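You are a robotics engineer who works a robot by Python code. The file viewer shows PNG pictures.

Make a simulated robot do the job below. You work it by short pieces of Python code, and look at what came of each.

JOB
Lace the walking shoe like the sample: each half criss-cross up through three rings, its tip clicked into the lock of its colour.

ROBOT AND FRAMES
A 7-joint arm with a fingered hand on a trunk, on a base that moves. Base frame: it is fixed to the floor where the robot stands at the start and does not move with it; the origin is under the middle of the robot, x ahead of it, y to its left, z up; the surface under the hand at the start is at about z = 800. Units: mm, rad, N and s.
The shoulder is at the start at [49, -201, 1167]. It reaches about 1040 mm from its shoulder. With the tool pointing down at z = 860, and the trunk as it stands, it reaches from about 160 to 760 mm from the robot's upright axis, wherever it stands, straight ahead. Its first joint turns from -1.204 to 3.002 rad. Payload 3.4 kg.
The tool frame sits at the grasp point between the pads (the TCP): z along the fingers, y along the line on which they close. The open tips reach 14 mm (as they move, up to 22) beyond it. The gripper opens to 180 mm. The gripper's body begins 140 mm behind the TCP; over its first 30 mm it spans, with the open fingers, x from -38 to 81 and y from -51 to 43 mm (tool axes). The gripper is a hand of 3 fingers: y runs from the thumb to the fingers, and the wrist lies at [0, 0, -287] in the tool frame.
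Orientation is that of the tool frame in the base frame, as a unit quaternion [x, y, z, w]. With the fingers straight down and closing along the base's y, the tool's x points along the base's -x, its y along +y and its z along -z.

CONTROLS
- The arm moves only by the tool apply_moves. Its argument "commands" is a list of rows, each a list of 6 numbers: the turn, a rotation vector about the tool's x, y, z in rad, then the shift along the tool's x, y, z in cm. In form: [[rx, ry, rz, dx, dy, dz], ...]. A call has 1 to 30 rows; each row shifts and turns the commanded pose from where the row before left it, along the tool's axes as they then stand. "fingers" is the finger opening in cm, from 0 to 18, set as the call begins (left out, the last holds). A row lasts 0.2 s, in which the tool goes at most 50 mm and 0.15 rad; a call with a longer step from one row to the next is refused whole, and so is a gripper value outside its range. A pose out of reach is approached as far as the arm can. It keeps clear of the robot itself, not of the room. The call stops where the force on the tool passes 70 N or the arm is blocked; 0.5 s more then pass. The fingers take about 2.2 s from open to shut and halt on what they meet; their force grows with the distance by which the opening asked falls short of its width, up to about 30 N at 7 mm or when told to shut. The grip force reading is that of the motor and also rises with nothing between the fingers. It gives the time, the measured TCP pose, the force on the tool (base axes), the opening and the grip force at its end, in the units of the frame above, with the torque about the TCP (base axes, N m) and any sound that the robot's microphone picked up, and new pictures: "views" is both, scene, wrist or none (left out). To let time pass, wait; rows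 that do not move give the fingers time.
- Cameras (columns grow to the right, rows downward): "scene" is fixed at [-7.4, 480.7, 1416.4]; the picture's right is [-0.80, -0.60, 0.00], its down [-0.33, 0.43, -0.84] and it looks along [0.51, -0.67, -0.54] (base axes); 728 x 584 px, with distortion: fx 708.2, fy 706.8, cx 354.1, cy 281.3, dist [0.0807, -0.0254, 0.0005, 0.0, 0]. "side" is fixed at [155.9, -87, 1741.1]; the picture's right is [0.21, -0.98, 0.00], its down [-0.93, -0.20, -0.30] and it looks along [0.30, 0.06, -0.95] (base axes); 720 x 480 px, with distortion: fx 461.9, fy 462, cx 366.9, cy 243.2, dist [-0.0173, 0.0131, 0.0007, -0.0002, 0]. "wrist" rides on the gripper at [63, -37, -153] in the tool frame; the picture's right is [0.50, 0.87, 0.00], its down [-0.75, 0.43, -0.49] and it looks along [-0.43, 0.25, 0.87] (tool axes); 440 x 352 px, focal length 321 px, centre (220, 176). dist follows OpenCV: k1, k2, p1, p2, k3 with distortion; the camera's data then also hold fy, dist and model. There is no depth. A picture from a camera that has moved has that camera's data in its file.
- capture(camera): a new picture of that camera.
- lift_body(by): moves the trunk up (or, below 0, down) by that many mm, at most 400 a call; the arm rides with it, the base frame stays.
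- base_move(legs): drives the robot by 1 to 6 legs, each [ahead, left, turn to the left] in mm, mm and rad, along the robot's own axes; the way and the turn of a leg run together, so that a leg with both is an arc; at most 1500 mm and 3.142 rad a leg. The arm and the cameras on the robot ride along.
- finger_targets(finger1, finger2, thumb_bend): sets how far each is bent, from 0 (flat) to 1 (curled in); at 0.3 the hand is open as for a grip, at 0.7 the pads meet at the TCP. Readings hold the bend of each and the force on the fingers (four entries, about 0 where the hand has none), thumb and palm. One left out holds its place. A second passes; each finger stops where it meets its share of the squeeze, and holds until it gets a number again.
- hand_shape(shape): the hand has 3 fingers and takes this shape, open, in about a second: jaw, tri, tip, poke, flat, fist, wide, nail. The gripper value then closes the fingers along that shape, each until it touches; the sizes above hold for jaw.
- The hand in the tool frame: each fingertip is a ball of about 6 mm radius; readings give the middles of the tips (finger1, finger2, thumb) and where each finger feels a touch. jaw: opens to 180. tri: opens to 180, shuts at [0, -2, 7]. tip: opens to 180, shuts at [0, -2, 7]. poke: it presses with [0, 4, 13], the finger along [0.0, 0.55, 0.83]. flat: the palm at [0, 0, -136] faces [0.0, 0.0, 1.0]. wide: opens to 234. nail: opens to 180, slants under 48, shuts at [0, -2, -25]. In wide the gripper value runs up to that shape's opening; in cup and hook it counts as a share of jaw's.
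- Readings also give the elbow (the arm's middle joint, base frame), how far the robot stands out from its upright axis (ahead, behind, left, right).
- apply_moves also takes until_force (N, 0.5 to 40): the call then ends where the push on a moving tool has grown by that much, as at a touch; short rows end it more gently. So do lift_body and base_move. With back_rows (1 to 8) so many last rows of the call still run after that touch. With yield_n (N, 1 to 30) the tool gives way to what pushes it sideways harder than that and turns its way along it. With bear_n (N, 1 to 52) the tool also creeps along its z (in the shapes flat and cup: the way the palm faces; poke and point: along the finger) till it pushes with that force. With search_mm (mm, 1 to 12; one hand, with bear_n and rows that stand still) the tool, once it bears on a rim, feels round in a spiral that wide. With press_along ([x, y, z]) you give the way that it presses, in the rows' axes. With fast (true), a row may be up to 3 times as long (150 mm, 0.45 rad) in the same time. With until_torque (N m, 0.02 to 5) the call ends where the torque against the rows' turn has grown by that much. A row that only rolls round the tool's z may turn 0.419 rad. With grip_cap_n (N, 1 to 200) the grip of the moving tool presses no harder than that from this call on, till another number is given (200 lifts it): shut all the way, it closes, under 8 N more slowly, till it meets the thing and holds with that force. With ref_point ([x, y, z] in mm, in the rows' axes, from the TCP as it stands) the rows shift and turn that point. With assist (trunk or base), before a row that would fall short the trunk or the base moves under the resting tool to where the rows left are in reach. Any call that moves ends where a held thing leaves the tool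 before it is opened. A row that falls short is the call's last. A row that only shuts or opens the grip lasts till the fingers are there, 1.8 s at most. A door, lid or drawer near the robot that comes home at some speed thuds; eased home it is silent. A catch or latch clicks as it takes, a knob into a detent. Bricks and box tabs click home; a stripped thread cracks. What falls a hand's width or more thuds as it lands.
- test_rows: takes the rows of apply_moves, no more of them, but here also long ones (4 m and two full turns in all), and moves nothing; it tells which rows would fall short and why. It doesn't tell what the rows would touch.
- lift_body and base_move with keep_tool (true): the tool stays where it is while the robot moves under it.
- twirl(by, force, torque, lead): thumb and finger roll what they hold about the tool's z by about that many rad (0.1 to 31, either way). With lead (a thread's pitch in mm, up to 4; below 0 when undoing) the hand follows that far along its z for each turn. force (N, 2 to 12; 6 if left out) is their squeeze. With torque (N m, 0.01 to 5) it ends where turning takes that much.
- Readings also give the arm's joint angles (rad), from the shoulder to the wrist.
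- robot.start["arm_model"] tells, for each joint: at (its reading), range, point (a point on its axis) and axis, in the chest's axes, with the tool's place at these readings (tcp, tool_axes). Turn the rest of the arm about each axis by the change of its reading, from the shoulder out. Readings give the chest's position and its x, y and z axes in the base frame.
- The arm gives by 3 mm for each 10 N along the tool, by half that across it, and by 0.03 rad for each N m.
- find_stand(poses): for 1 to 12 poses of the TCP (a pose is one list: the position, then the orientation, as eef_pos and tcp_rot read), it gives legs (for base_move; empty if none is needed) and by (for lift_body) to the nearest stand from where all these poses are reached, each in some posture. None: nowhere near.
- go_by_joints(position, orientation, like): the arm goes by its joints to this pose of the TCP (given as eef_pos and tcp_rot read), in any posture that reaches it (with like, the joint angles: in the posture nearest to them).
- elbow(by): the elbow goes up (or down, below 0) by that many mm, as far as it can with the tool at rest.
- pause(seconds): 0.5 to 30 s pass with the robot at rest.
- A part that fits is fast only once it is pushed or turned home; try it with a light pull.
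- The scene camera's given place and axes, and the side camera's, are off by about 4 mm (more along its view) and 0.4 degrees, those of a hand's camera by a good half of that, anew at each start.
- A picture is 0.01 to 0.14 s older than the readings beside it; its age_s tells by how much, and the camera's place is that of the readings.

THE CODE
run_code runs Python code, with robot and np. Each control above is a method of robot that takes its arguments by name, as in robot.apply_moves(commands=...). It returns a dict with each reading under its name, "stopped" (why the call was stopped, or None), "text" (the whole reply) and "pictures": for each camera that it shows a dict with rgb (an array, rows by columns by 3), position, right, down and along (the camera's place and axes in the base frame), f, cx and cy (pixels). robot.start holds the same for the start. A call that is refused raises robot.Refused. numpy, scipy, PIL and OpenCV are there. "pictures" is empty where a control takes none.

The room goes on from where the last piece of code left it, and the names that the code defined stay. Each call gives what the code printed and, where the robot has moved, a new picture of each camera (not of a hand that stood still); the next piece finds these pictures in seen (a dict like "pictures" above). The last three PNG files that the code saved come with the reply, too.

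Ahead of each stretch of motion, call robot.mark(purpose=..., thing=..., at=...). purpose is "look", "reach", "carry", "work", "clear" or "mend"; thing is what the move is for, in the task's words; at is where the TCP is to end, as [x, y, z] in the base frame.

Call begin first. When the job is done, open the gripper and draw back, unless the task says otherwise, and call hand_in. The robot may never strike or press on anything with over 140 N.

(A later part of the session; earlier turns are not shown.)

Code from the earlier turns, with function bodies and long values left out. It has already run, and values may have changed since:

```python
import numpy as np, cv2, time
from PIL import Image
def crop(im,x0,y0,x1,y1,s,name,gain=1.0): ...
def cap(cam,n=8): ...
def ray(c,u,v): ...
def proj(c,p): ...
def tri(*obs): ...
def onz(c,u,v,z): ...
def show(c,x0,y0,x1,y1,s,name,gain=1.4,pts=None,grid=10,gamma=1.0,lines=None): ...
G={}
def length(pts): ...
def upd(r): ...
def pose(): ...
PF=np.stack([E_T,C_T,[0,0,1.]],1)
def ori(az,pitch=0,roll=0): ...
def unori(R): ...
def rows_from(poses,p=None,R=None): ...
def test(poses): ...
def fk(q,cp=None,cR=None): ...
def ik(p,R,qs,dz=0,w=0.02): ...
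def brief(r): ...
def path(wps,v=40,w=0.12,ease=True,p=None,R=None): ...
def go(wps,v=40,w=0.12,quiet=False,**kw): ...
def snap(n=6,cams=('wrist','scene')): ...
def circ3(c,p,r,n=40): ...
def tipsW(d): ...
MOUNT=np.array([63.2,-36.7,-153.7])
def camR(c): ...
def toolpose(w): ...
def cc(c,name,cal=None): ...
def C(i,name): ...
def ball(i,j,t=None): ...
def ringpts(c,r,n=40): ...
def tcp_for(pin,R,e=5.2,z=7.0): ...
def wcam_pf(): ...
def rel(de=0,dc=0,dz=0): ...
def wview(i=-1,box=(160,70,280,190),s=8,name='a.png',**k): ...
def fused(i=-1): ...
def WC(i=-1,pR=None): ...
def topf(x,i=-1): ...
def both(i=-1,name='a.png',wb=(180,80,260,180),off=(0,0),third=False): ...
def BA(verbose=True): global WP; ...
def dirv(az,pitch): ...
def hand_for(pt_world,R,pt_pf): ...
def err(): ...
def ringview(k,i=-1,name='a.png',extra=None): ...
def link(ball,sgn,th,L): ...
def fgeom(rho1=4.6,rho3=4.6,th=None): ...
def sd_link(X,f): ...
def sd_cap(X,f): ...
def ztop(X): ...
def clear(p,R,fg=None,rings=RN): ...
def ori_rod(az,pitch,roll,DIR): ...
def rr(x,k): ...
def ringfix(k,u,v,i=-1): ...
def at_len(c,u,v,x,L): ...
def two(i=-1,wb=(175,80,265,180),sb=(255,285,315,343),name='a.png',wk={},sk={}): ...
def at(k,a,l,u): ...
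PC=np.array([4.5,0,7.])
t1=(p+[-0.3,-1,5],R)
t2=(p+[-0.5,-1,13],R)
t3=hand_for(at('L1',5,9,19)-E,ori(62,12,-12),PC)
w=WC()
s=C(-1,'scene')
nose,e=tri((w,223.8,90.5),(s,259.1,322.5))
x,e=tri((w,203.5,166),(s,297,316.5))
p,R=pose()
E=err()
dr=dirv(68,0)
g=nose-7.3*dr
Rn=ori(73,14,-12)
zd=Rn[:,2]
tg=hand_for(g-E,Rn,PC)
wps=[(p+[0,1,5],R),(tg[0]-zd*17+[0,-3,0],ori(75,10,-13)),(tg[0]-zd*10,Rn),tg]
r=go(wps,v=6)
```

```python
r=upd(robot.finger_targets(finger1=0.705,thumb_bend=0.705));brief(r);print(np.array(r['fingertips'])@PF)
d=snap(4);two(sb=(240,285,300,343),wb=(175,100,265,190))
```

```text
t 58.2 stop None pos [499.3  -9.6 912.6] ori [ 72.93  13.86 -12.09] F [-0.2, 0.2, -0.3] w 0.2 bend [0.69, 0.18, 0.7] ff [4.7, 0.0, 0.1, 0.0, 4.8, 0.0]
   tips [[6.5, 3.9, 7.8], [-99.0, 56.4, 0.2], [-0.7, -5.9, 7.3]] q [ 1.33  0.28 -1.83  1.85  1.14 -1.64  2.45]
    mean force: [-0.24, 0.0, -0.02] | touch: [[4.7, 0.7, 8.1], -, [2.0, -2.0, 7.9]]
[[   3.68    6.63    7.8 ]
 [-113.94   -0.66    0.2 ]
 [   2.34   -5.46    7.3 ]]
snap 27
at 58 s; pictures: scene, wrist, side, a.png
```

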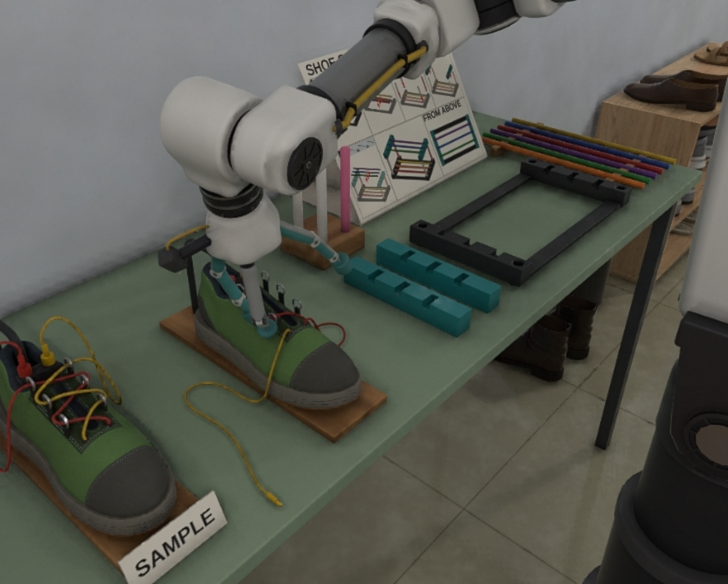

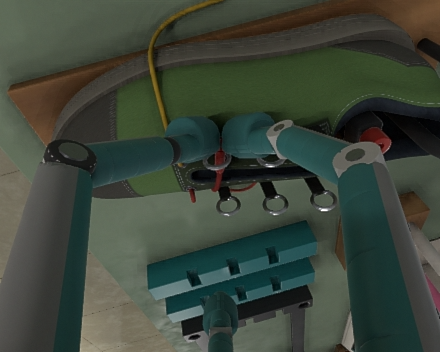

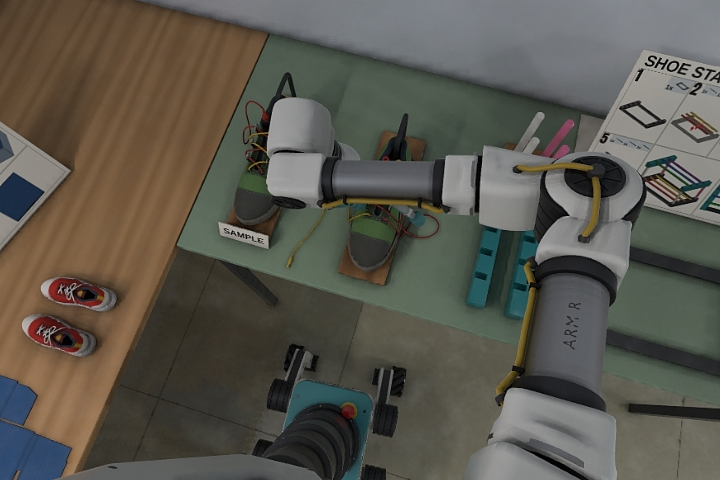

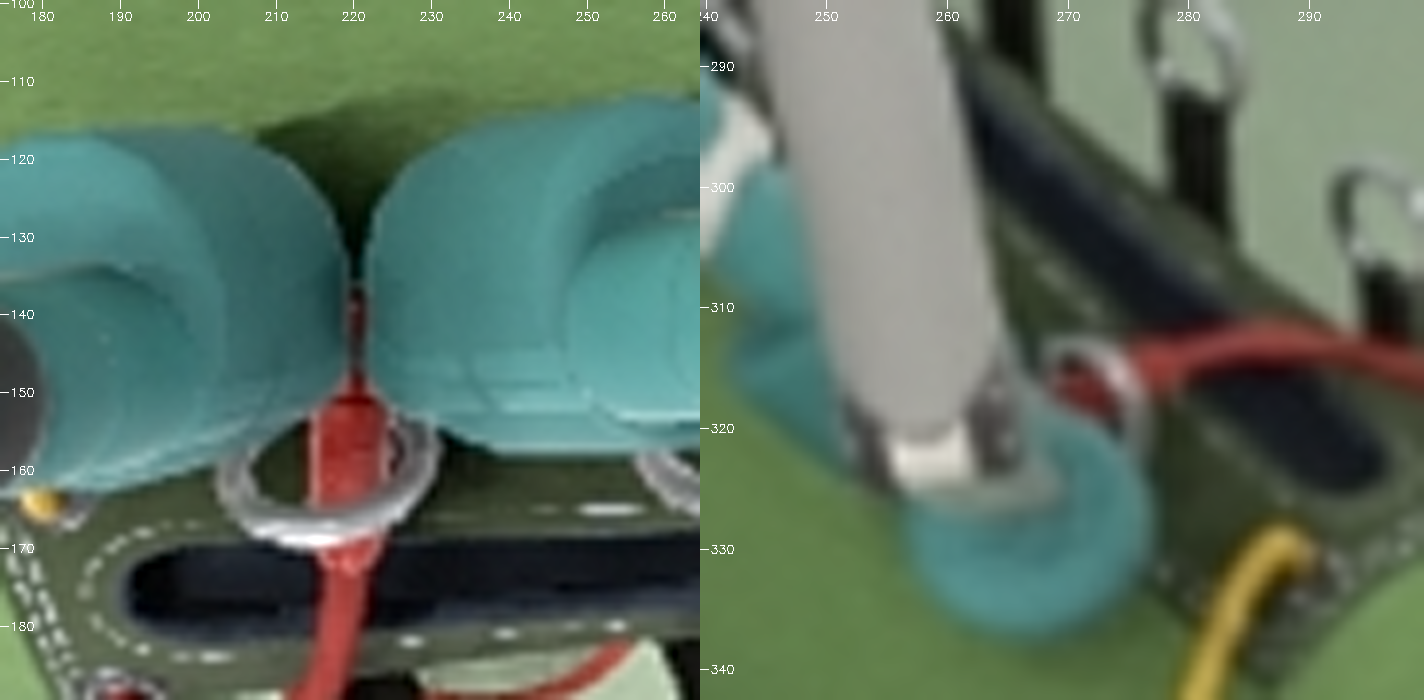

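```python
robot.mark(purpose='work',thing='red lace tip through the first left ring',at=[500,8,900])
E=err();PH=np.array([3.2,0.6,7.5]);p,R=fused();print(rr(p+R@PF@PH,'L1'))
poses=[]
for a,l,u,az,pit in [(2.8,11.5,-1.8,75,15),(2.3,15,-3,78,17),(1.9,18.5,-5,80,20),(1.6,21.5,-8,82,24),(1.5,23,-11,82,28),(1.5,23.3,-12.5,82,30)]:
    poses.append(hand_for(at('L1',a,l,u)-E,ori(az,pit,-11),PH))
print(clear(*poses[-1],rings=['L1','L2']))
r=upd(robot.apply_moves(commands=rows_from(poses)));brief(r)
d=snap(4);two(sb=(235,295,295,353),wb=(175,100,265,200),name='b.png')
r=upd(robot.finger_targets(finger1=0.665,thumb_bend=0.665));brief(r)
d=snap(8);two(sb=(235,295,295,353),wb=(175,100,265,200))
```

```text
[ 5.08  8.83 -1.2 ]
{'L1': (16.3, 14.2), 'L2': (27.1, 21.8), 'top': (11.5, 6.4)}
t 60.0 stop None pos [498.2   7.4 901.6] ori [ 81.99  30.14 -11.14] F [0.0, -0.5, 0.4] w 0.2 bend [0.69, 0.18, 0.7] ff [5.0, 0.0, 0.0, 0.0, 5.0, 0.1]
   tips [[6.5, 3.9, 7.8], [-99.0, 56.4, 0.2], [-0.7, -5.9, 7.3]] q [ 1.33  0.04 -1.93  1.61  1.22 -1.78  2.28]
    touch: [[3.5, 0.0, 6.5], -, [2.5, -3.1, 8.4]] | joints allow a turn about the tool's z of: [0.873, -5.236]
snap 28
t 60.8 stop None pos [498.5   7.6 902. ] ori [ 81.9   30.05 -11.11] F [0.3, 0.9, -0.4] w 11.9 bend [0.66, 0.18, 0.66] ff [0.0, 0.0, 0.0, 0.0, 0.0, 0.1]
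   tips [[12.1, 8.3, 8.2], [-99.0, 56.4, 0.2], [-0.2, -15.3, 7.8]] q [ 1.33  0.04 -1.92  1.61  1.22 -1.78  2.28]
    mean force: [0.38, -0.08, -0.05]
snap 29
at 61 s; pictures: scene, wrist, side, b.png, a.png
```

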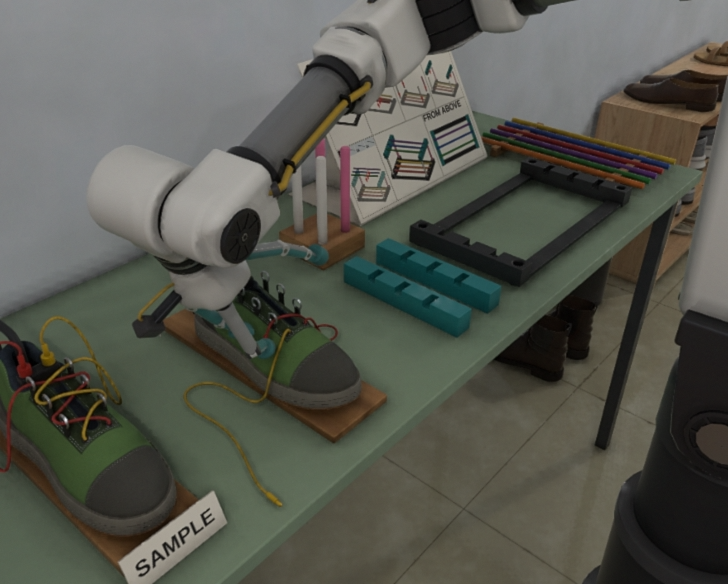

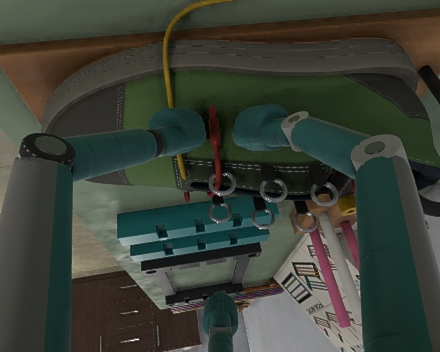

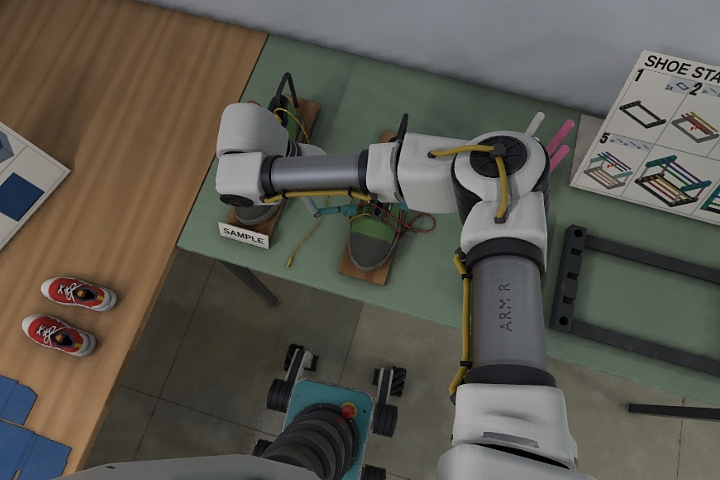

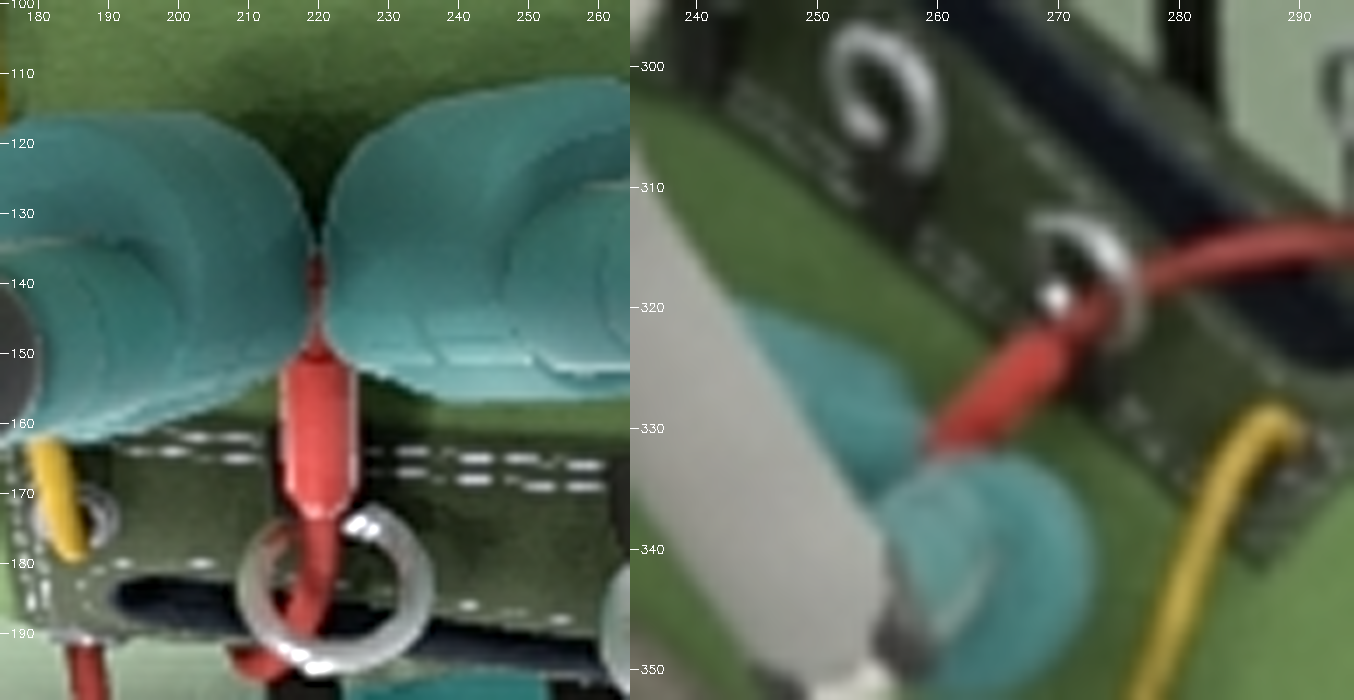

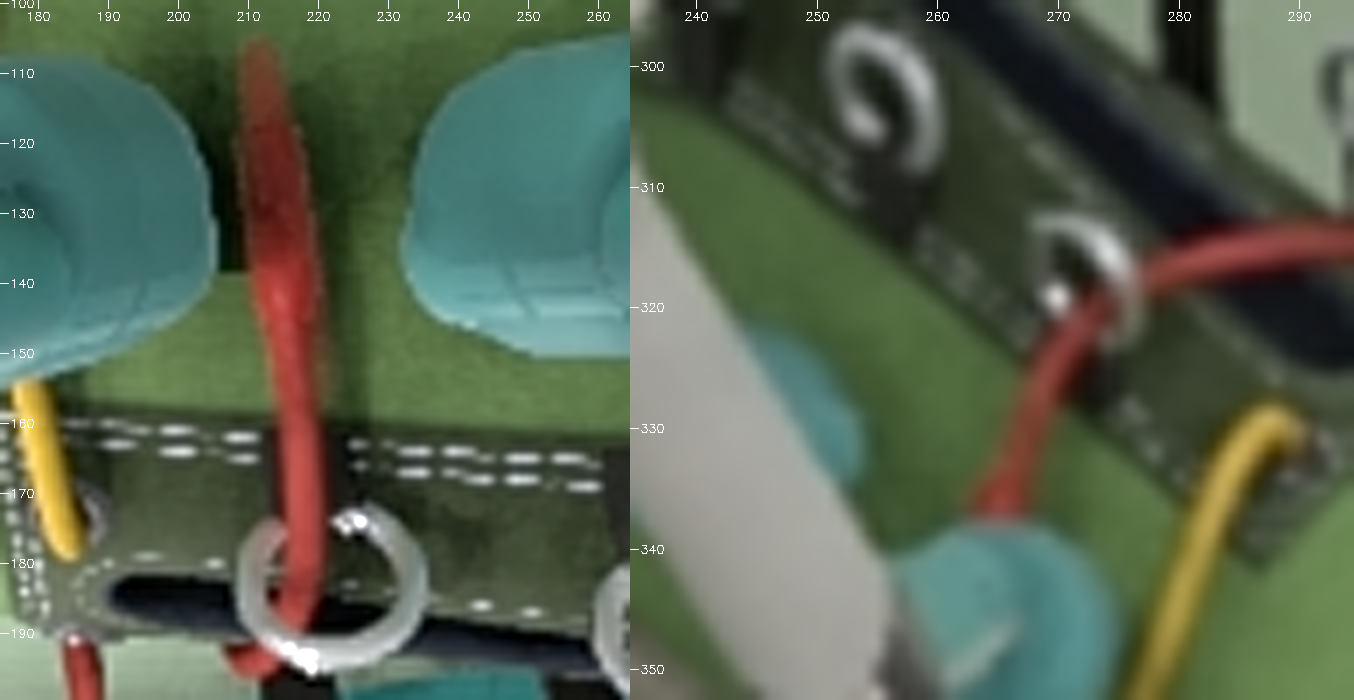

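```python
d=snap(6,('wrist','scene'));two(sb=(235,305,295,363),wb=(175,85,265,195),name='b.png')
d=snap(6,('wrist','scene','side'));two(sb=(235,305,295,363),wb=(175,85,265,195))
```

```text
snap 30
snap 31
at 61 s; pictures: b.png, a.png
```

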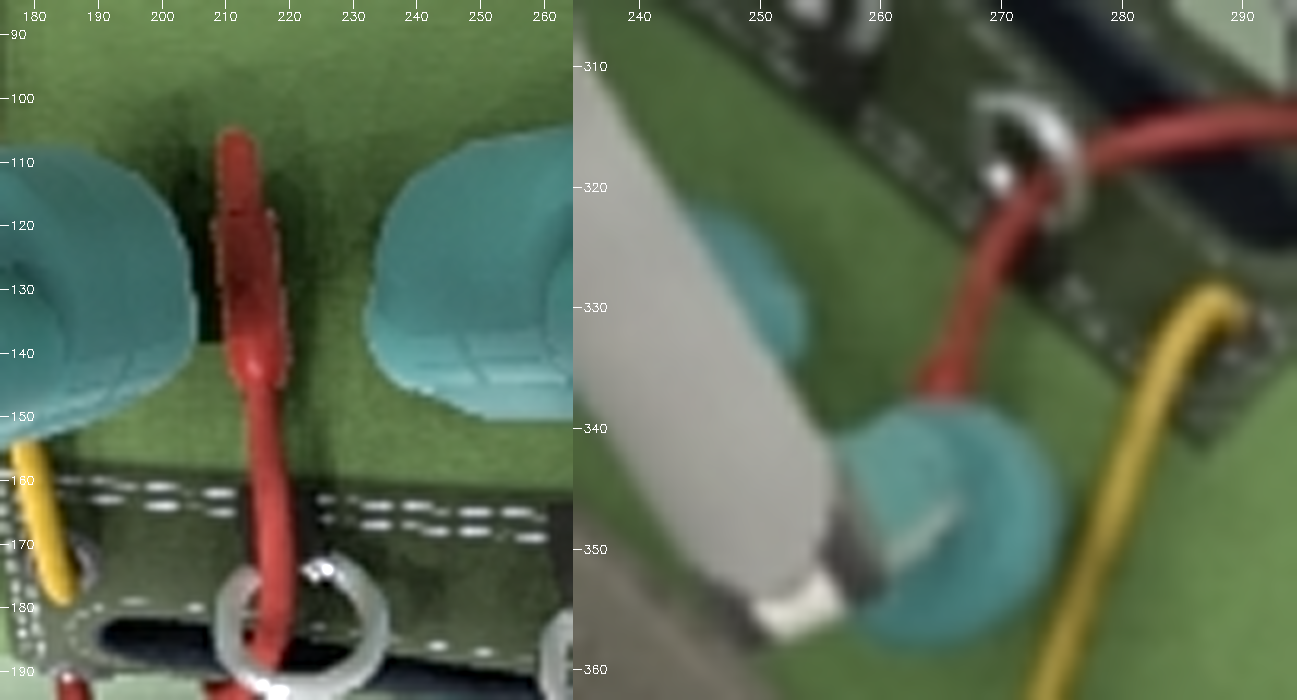

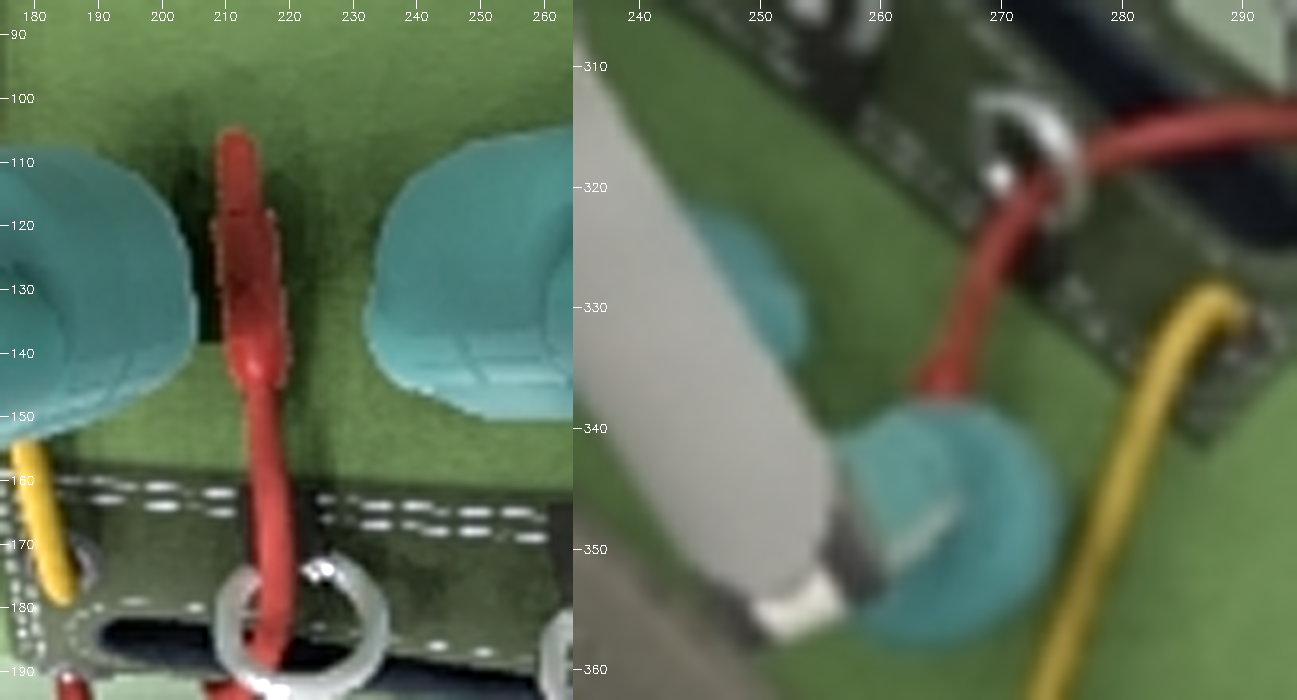

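```python
pR=ringfix('L1',222.1,183.5);print(pR[0]-fused()[0]);w=WC(-1,pR);s=C(-1,'scene')
rear,e=tri((w,215.2,143.5),(s,265.6,333.6));print('rear',rr(rear,'L1'),e,(rear-pR[0])@pR[1]@PF,ztop(rear[None])-G['L1'][2])
for L in (24.3,25.3):
    for x in at_len(w,211.3,104.7,rear,L): print(L,rr(x,'L1'),(x-pR[0])@pR[1]@PF,ztop(x[None])-G['L1'][2],proj(s,x))
# yellow lace on the shoe's side gives the slope of the surface
for a in [(178,157),(172.5,130),(170,100),(166.5,70)]:
    o,dd=ray(w,*a);ts=np.arange(150,260,.5);uv=proj(s,o+ts[:,None]*dd)
    im=s['rgb'];sc=[cv2.getRectSubPix(im,(1,1),(float(u),float(v)))[0,0] for u,v in uv];sc=np.array(sc);y=sc[:,0]-sc[:,2]
    k=np.argmax(y);print(a,rr(o+ts[k]*dd,'L1'),y[k])
show(w,150,40,290,200,6,'a.png',2.2,gamma=0.85);
```

```text
[-1.06  0.38 -0.81]
rear [ -0.7   13.67 -17.86] [1.5, 1.5] [-2.87 -1.58 16.82] [-29.28]
24.3 [ -0.37  25.43 -39.12] [17.94 -4.51 29.01] [-59.6] [259.26 352.77]
24.3 [ -1.58  33.75 -31.51] [21.25 -4.21 18.17] [-73.23] [254.41 351.49]
25.3 [ -0.02  22.96 -41.39] [16.96 -4.6  32.24] [-49.2] [260.68 353.15]
25.3 [ -1.94  36.23 -29.25] [22.23 -4.12 14.95] [-73.35] [252.95 351.11]
(178, 157) [-23.68   7.8  -17.47] 58.82144
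(172.5, 130) [-24.7   17.75 -30.05] 44.16283
(170, 100) [-23.84  25.06 -46.66] 57.00828
(166.5, 70) [-23.54  32.67 -63.56] 60.812817
at 61 s; pictures: a.png
```

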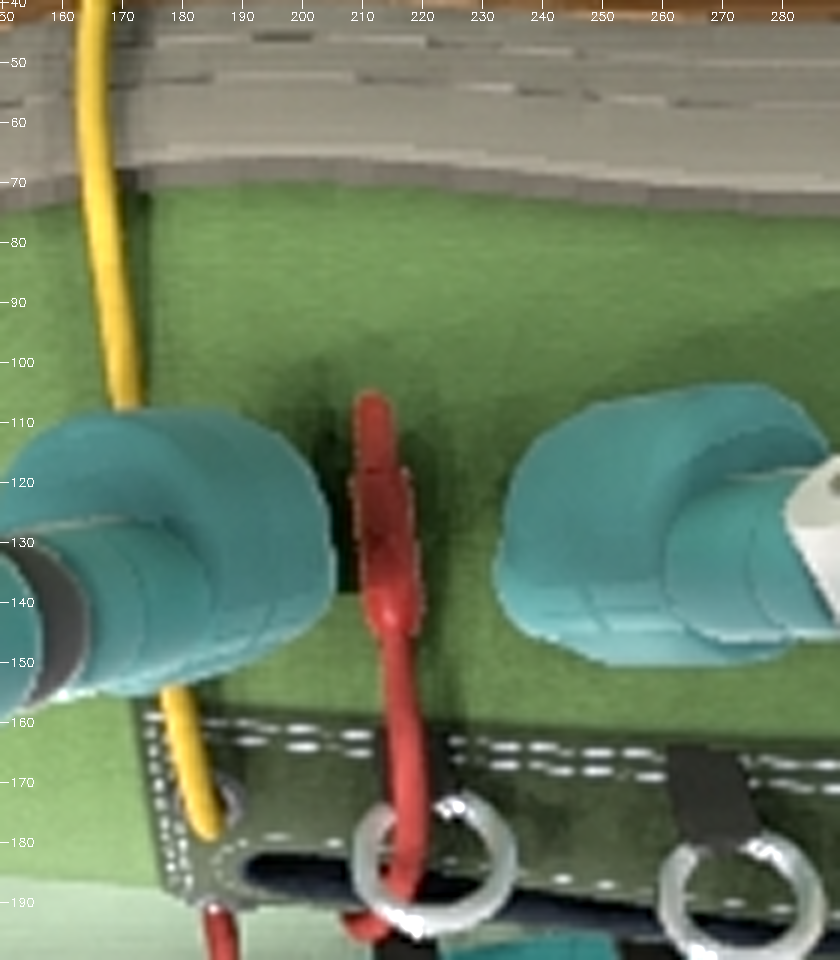

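```python
cS,cD,cW=C(0,'scene'),C(0,'side'),WC(0)
SM={'R1':((102.3,398),(267,161.5),(336,74.5)),'R2':((84.5,380),(271,146),(322,95.5)),'R3':((68,363),(275.5,132),(307,116.5)),'L1':((63.5,420.5),(247.5,154.5),(360,93)),'loopout':((120,403),(304,159.5),(270,78))}
for k,(a,b,c) in SM.items(): print(k,*tri((cS,*a),(cD,*b),(cW,*c)))
print('loop top',tri((cS,58,317),(cW,283,140)),'lockY',tri((cS,47,356),(cW,295.5,137)))
print('boardFR',onz(cD,269,241,810),'boardBR',onz(cD,320,104,810),'sign',onz(cD,269,236,840))
for pit in (50,58,64):
    Rn=ori(86,pit,0);t=hand_for(at('L1',-1,16,-20),Rn,[4.5,0,12])[0]
    print(pit,'cam',t+Rn@MOUNT,'cam far',t+Rn@np.array([81,-51,-150]),'body',t+Rn@np.array([0,0,-150]),'wrist',t+Rn@np.array([0,0,-287]),t+Rn@np.array([0,0,-342]))
show(seen['scene'],60,120,330,400,4,'a.png',1.5,grid=20);
```

```text
R1 [538.01 197.72 908.24] [1.0, 0.9, 0.8]
R2 [567.22 196.14 917.21] [0.9, 1.6, 0.8]
R3 [596.66 193.88 923.9 ] [0.5, 1.2, 0.8]
L1 [542.36 239.78 907.64] [1.4, 2.7, 1.4]
loopout [591.88 147.78 835.23] [0.8, 1.9, 1.6]
loop top (array([629.31, 173.51, 957.96]), [1.8, 1.8]) lockY (array([626.57, 198.71, 921.4 ]), [0.7, 0.7])
boardFR [404.36 176.67 810.  ] boardBR [753.2 153.1 810. ] sign [406.72 171.11 840.  ]
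50 cam [508.86 168.92 940.02] cam far [506.19 180.81 920.36] body [505.56 119.22 993.63] wrist [ 512.88  223.91 1081.69] [ 515.82  265.94 1117.05]
58 cam [509.26 174.76 915.7 ] cam far [506.4 183.8 894.6] body [506.53 132.98 975.72] wrist [ 514.63  248.88 1048.31] [ 517.88  295.41 1077.46]
64 cam [509.41 176.88 897.05] cam far [506.39 183.67 875.14] body [507.13 141.59 961.11] wrist [ 515.72  264.43 1021.17] [ 519.17  313.74 1045.28]
at 61 s; pictures: a.png
```

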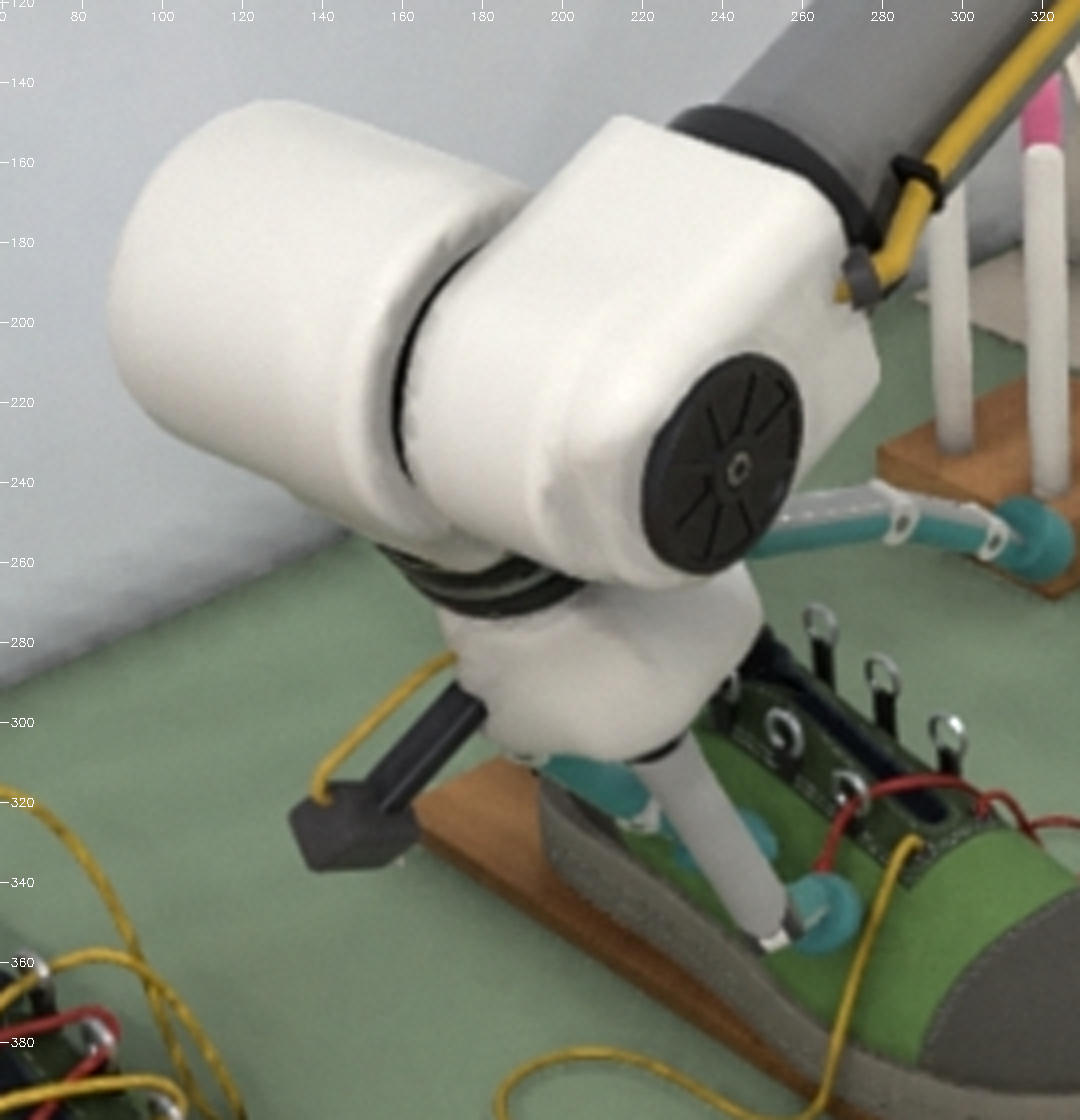

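```python
robot.mark(purpose='reach',thing='red lace tip, outside the first left ring',at=[497,5,890])
E=err();Rn=ori(86,56,-6);rear0=at('L1',-0.3,14.2,-18)
tg=hand_for(rear0-E,Rn,[2.3,0,18]);print(tg[0]+Rn@MOUNT)
test([tg])
r=go([tg],v=8,w=0.1)
d=snap(6);w=WC();print(proj(w,G['L1']),proj(w,rear0),topf(rear0))
show(w,160,80,280,230,7,'a.png',2.2,gamma=0.85);
```

```text
[492.57 179.41 924.73]
every row is in reach
fingertips at the last pose, as now bent (base frame): [[510.0, 7.0, 890.0], [492.0, -54.0, 994.0], [483.0, 8.0, 888.0]]
t 63.4 stop None pos [494.8  10.  899.6] ori [86.1  55.89 -5.9 ] F [-0.5, 0.0, 0.2] w 11.8 bend [0.66, 0.18, 0.66] ff [0.1, 0.1, 0.1, 0.0, 0.0, 0.0]
   tips [[12.1, 8.3, 8.2], [-99.0, 56.4, 0.2], [-0.2, -15.3, 7.8]] q [ 1.25 -0.34 -2.14  1.03  1.38 -2.    2.02]
    joints allow a turn about the tool's z of: [0.873, -4.887]
snap 32
[221.07 171.  ] [220.89 137.66] [ 1.95  1.06 17.61]
at 63 s; pictures: scene, wrist, side, a.png
```

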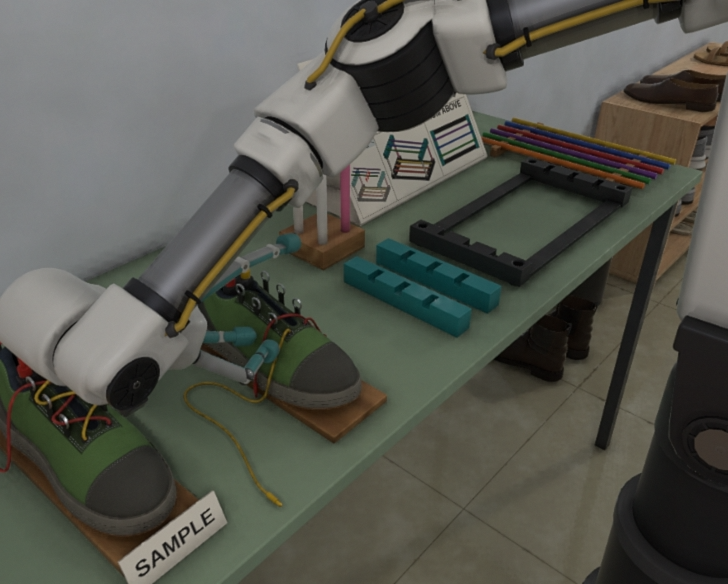

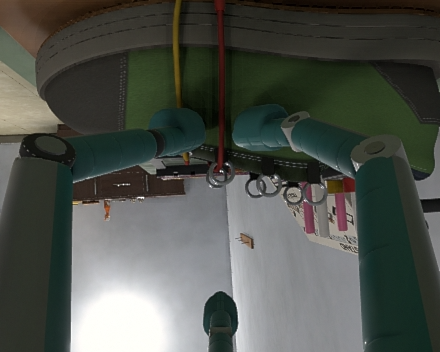

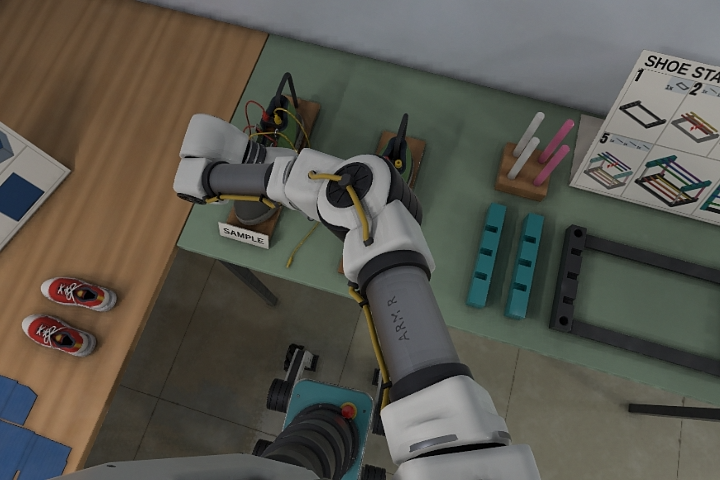

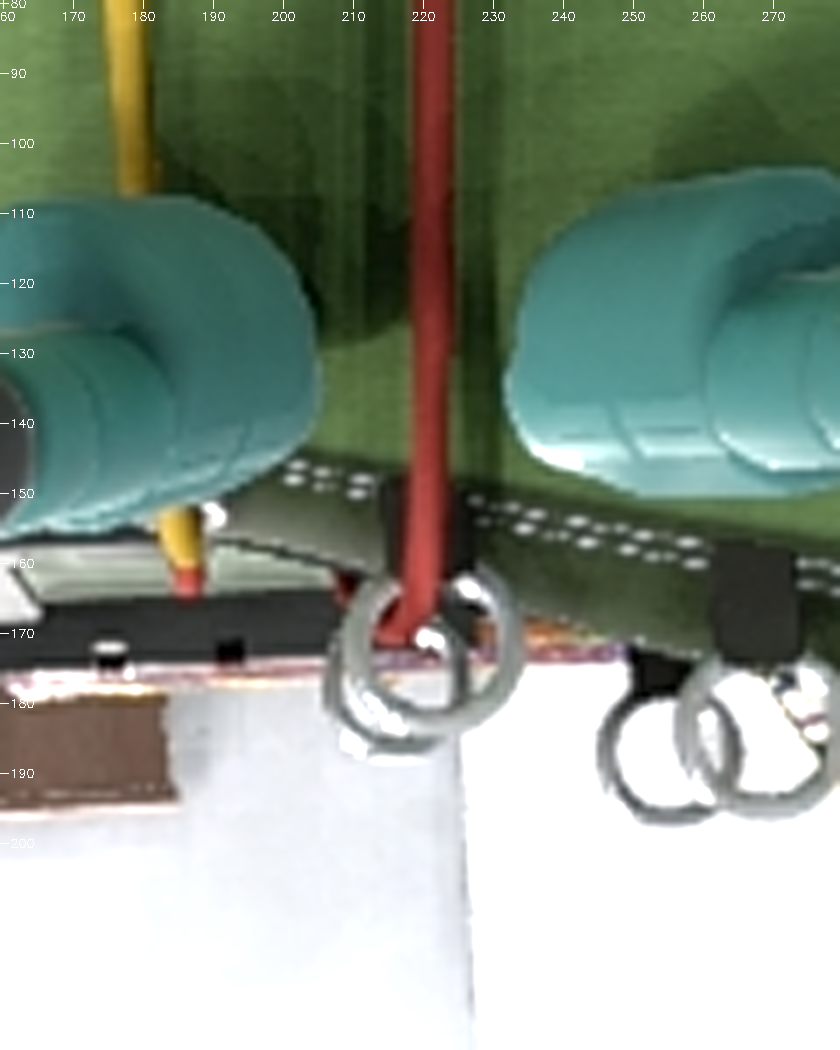

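```python
d=snap(8,('wrist','scene'))
a=show(WC(),160,0,280,100,7,None,2.6,gamma=0.8);b=show(C(-1,'scene'),225,350,285,420,10,None,1.9,gamma=0.85)
Image.fromarray(np.hstack([a,b])).save('a.png')
```

```text
snap 33
at 63 s; pictures: a.png
```

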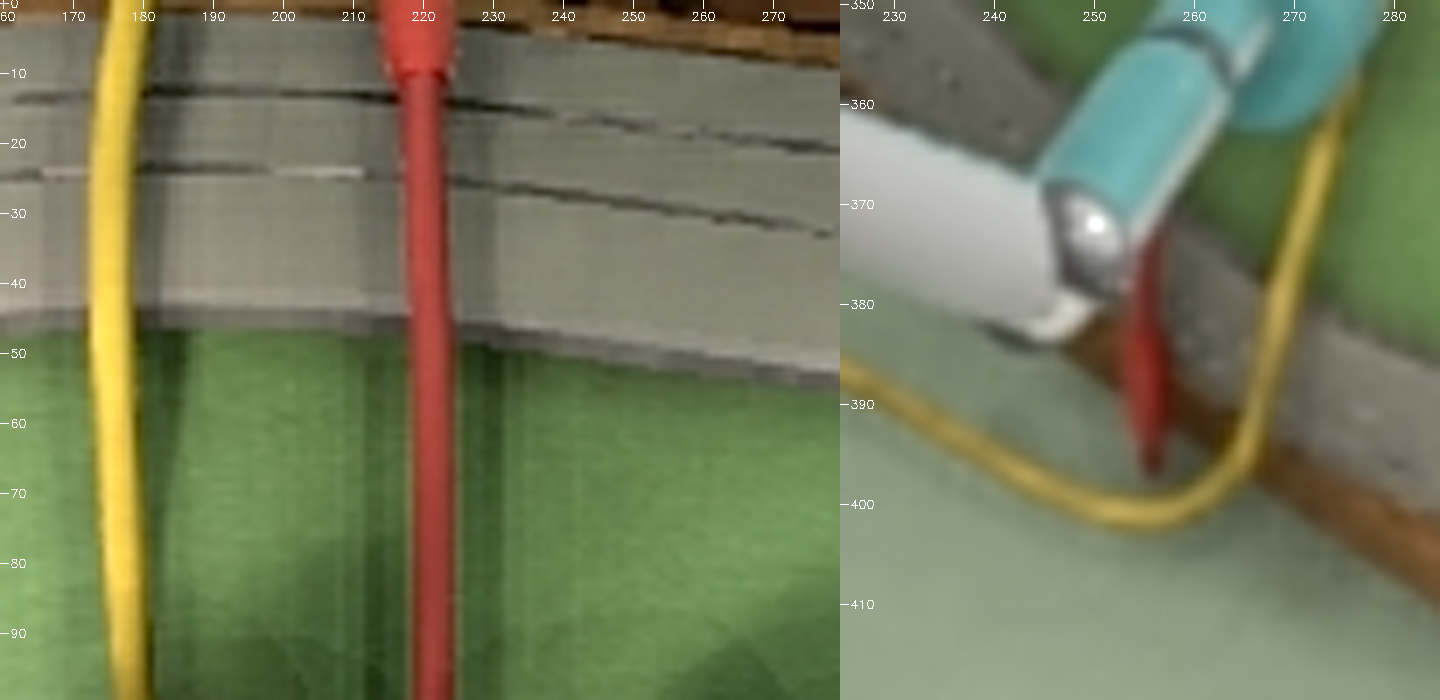

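```python
pR=ringfix('L1',221.3,171.8);print(pR[0]-fused()[0]);w=WC(-1,pR);s=C(-1,'scene');cS=C(0,'scene');cD=C(0,'side')
n_=onz(s,255.9,397.3,800.5);print('nose',n_,rr(n_,'L1'))
x,e=tri((w,219.6,10.5),(s,255.2,381.5));print('rear',x,rr(x,'L1'),e)
def match(w,a,s,col,t0=120,t1=260):
    o,dd=ray(w,*a);ts=np.arange(t0,t1,.25);uv=proj(s,o+ts[:,None]*dd);im=s['rgb']
    sc=np.array([cv2.getRectSubPix(im,(1,1),(float(u),float(v)))[0,0] for u,v in uv])
    y=sc[:,0]-sc[:,1] if col=='r' else (sc[:,0]+sc[:,1])/2-sc[:,2]
    k=np.argmax(y);return o+ts[k]*dd,y[k],uv[k]
for a in [(220.3,30),(220.8,45),(221,140),(220.7,150),(220.3,160)]:
    x,y,uv=match(w,a,s,'r',140,205);print(a,rr(x,'L1'),round(float(y)),uv)
print('board',[rr(x,'L1') for x in (tri((cS,334.5,437),(cD,338,271.5))[0],tri((cS,160,322.5),(cD,384,131))[0])])
# sole's upper edge: wrist rays against the scene picture of the start
ls=[]
for a in [(200,46),(235,48),(260,52),(200,43),(235,45)]:
    o,dd=ray(w,*a);ls.append(o+np.array([150,160,170,180,190,200])[:,None]*dd);print(a,[rr(x,'L1').round(0).tolist() for x in ls[-1]])
show(cS,215,330,305,410,12,'a.png',1.8,pts=proj(cS,np.vstack(ls[:3])))
show(s,235,300,305,410,10,'b.png',1.8);
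```

```text
[-0.11  0.04 -0.5 ]
nose [500.   18.3 800.5] [   0.49   36.15 -105.55]
rear [500.77  16.42 823.96] [  1.39  34.32 -82.09] [0.9, 0.9]
(220.3, 30) [  0.68  34.4  -72.17] 23 [255.05 376.48]
(220.8, 45) [  0.94  30.3  -66.  ] 2 [257.04 371.  ]
(221, 140) [ -0.41  13.97 -17.18] 29 [265.08 334.42]
(220.7, 150) [ -0.59  10.47 -11.91] 27 [267.04 329.77]
(220.3, 160) [-0.83  6.86 -6.47] 36 [269.09 324.98]
board [array([-128.44,   27.79,  -95.54]), array([217.51,  25.7 , -98.51])]
(200, 46) [[-12.0, 63.0, -49.0], [-12.0, 54.0, -54.0], [-11.0, 45.0, -58.0], [-11.0, 36.0, -63.0], [-10.0, 27.0, -67.0], [-10.0, 18.0, -72.0]]
(235, 48) [[3.0, 64.0, -48.0], [4.0, 55.0, -52.0], [6.0, 46.0, -56.0], [7.0, 37.0, -61.0], [9.0, 28.0, -65.0], [10.0, 20.0, -69.0]]
(260, 52) [[14.0, 65.0, -45.0], [16.0, 56.0, -49.0], [18.0, 47.0, -54.0], [20.0, 38.0, -58.0], [22.0, 30.0, -62.0], [25.0, 21.0, -66.0]]
(200, 43) [[-12.0, 64.0, -50.0], [-12.0, 55.0, -55.0], [-11.0, 46.0, -59.0], [-11.0, 37.0, -64.0], [-10.0, 28.0, -68.0], [-10.0, 19.0, -73.0]]
(235, 45) [[3.0, 64.0, -49.0], [4.0, 56.0, -53.0], [6.0, 47.0, -58.0], [7.0, 38.0, -62.0], [9.0, 29.0, -66.0], [10.0, 20.0, -71.0]]
at 63 s; pictures: a.png, b.png
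```

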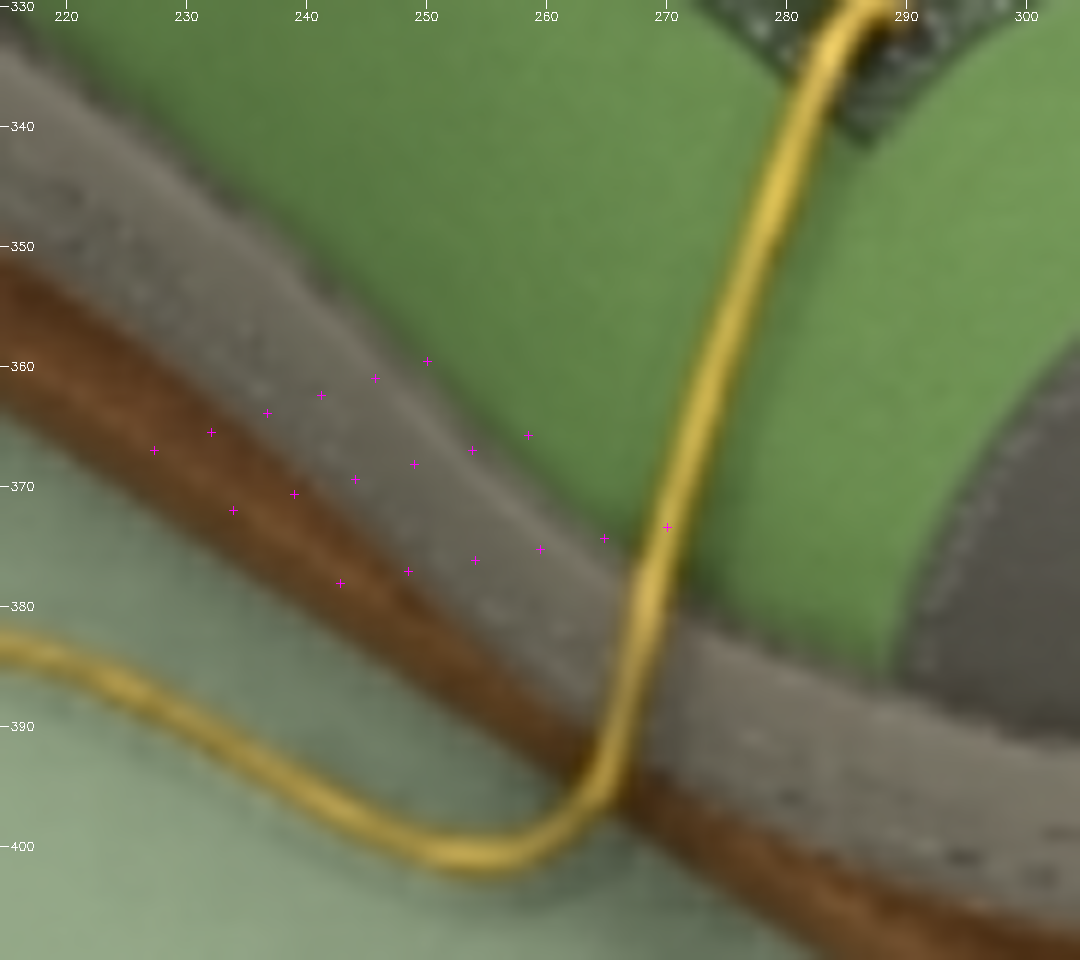

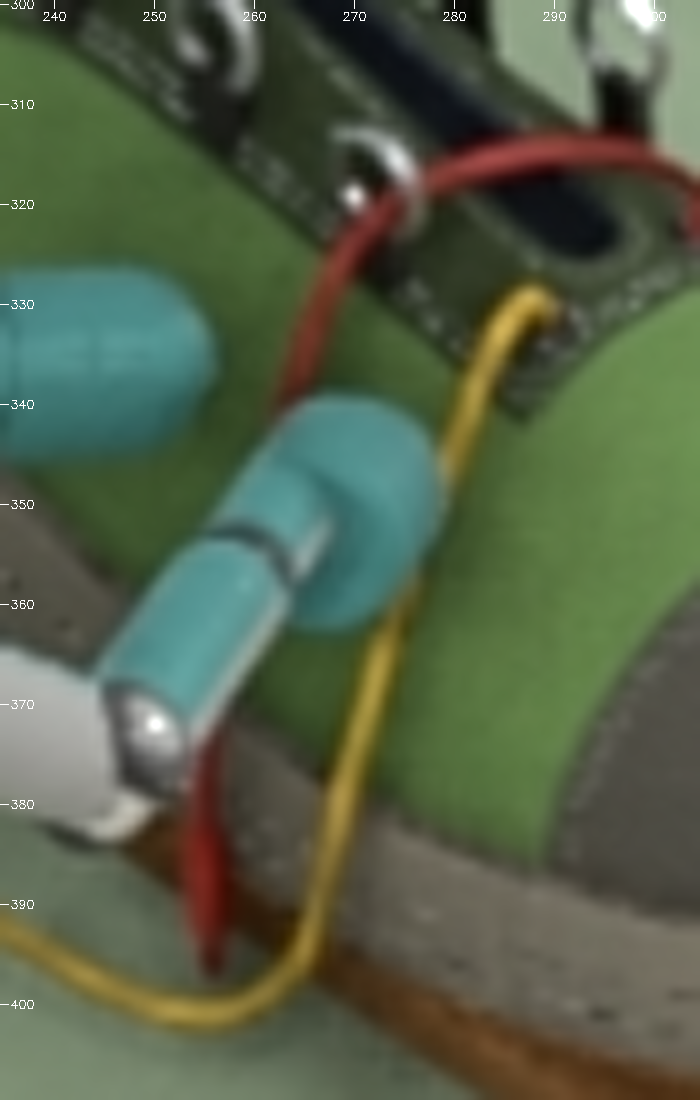

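```python
x,_,_=match(w,(221,140),s,'r',140,205);xp=(x-pR[0])@pR[1]@PF;print(xp)
x2,_,_=match(w,(221.2,132),s,'r',140,205);print((x2-pR[0])@pR[1]@PF)
robot.mark(purpose='reach',thing='red lace outside the first left ring',at=[496,2,894])
p,R=pose();M=R@PF;dz=xp[2]-6.6
poses=[(p+M@np.array([0,0.9*min(1,k/4),k]),R) for k in np.linspace(2,dz,6)]
r=upd(robot.apply_moves(commands=rows_from(poses),until_force=2.5));brief(r)
d=snap(5);two(sb=(235,305,295,363),wb=(175,95,265,195))
```

```text
[ 0.71  1.12 17.09]
[ 5.32  1.24 17.9 ]
t 65.4 stop stopped in row 6: the force on the tool changed by as much as was asked; the commanded pose now lies on the row's line, as far along as the tool got pos [496.7   1.  895.8] ori [86.1  55.89 -5.9 ] F [0.7, 0.5, 0.2] w 11.5 bend [0.66, 0.18, 0.66] ff [0.0, 0.1, 0.0, 0.0, 0.4, 0.0]
   tips [[12.1, 8.3, 8.2], [-99.0, 56.4, 0.2], [0.2, -15.0, 7.2]] q [ 1.24 -0.33 -2.16  1.03  1.38 -1.98  2.02]
    touch: [-, -, [3.7, -17.1, 14.2]] | joints allow a turn about the tool's z of: [0.873, -4.887] | stopped in row 6: the force on the tool changed by as much as was asked; the commanded pose now lies on the row's line, as far along as the tool got
snap 34
at 65 s; pictures: scene, wrist, side, a.png
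```

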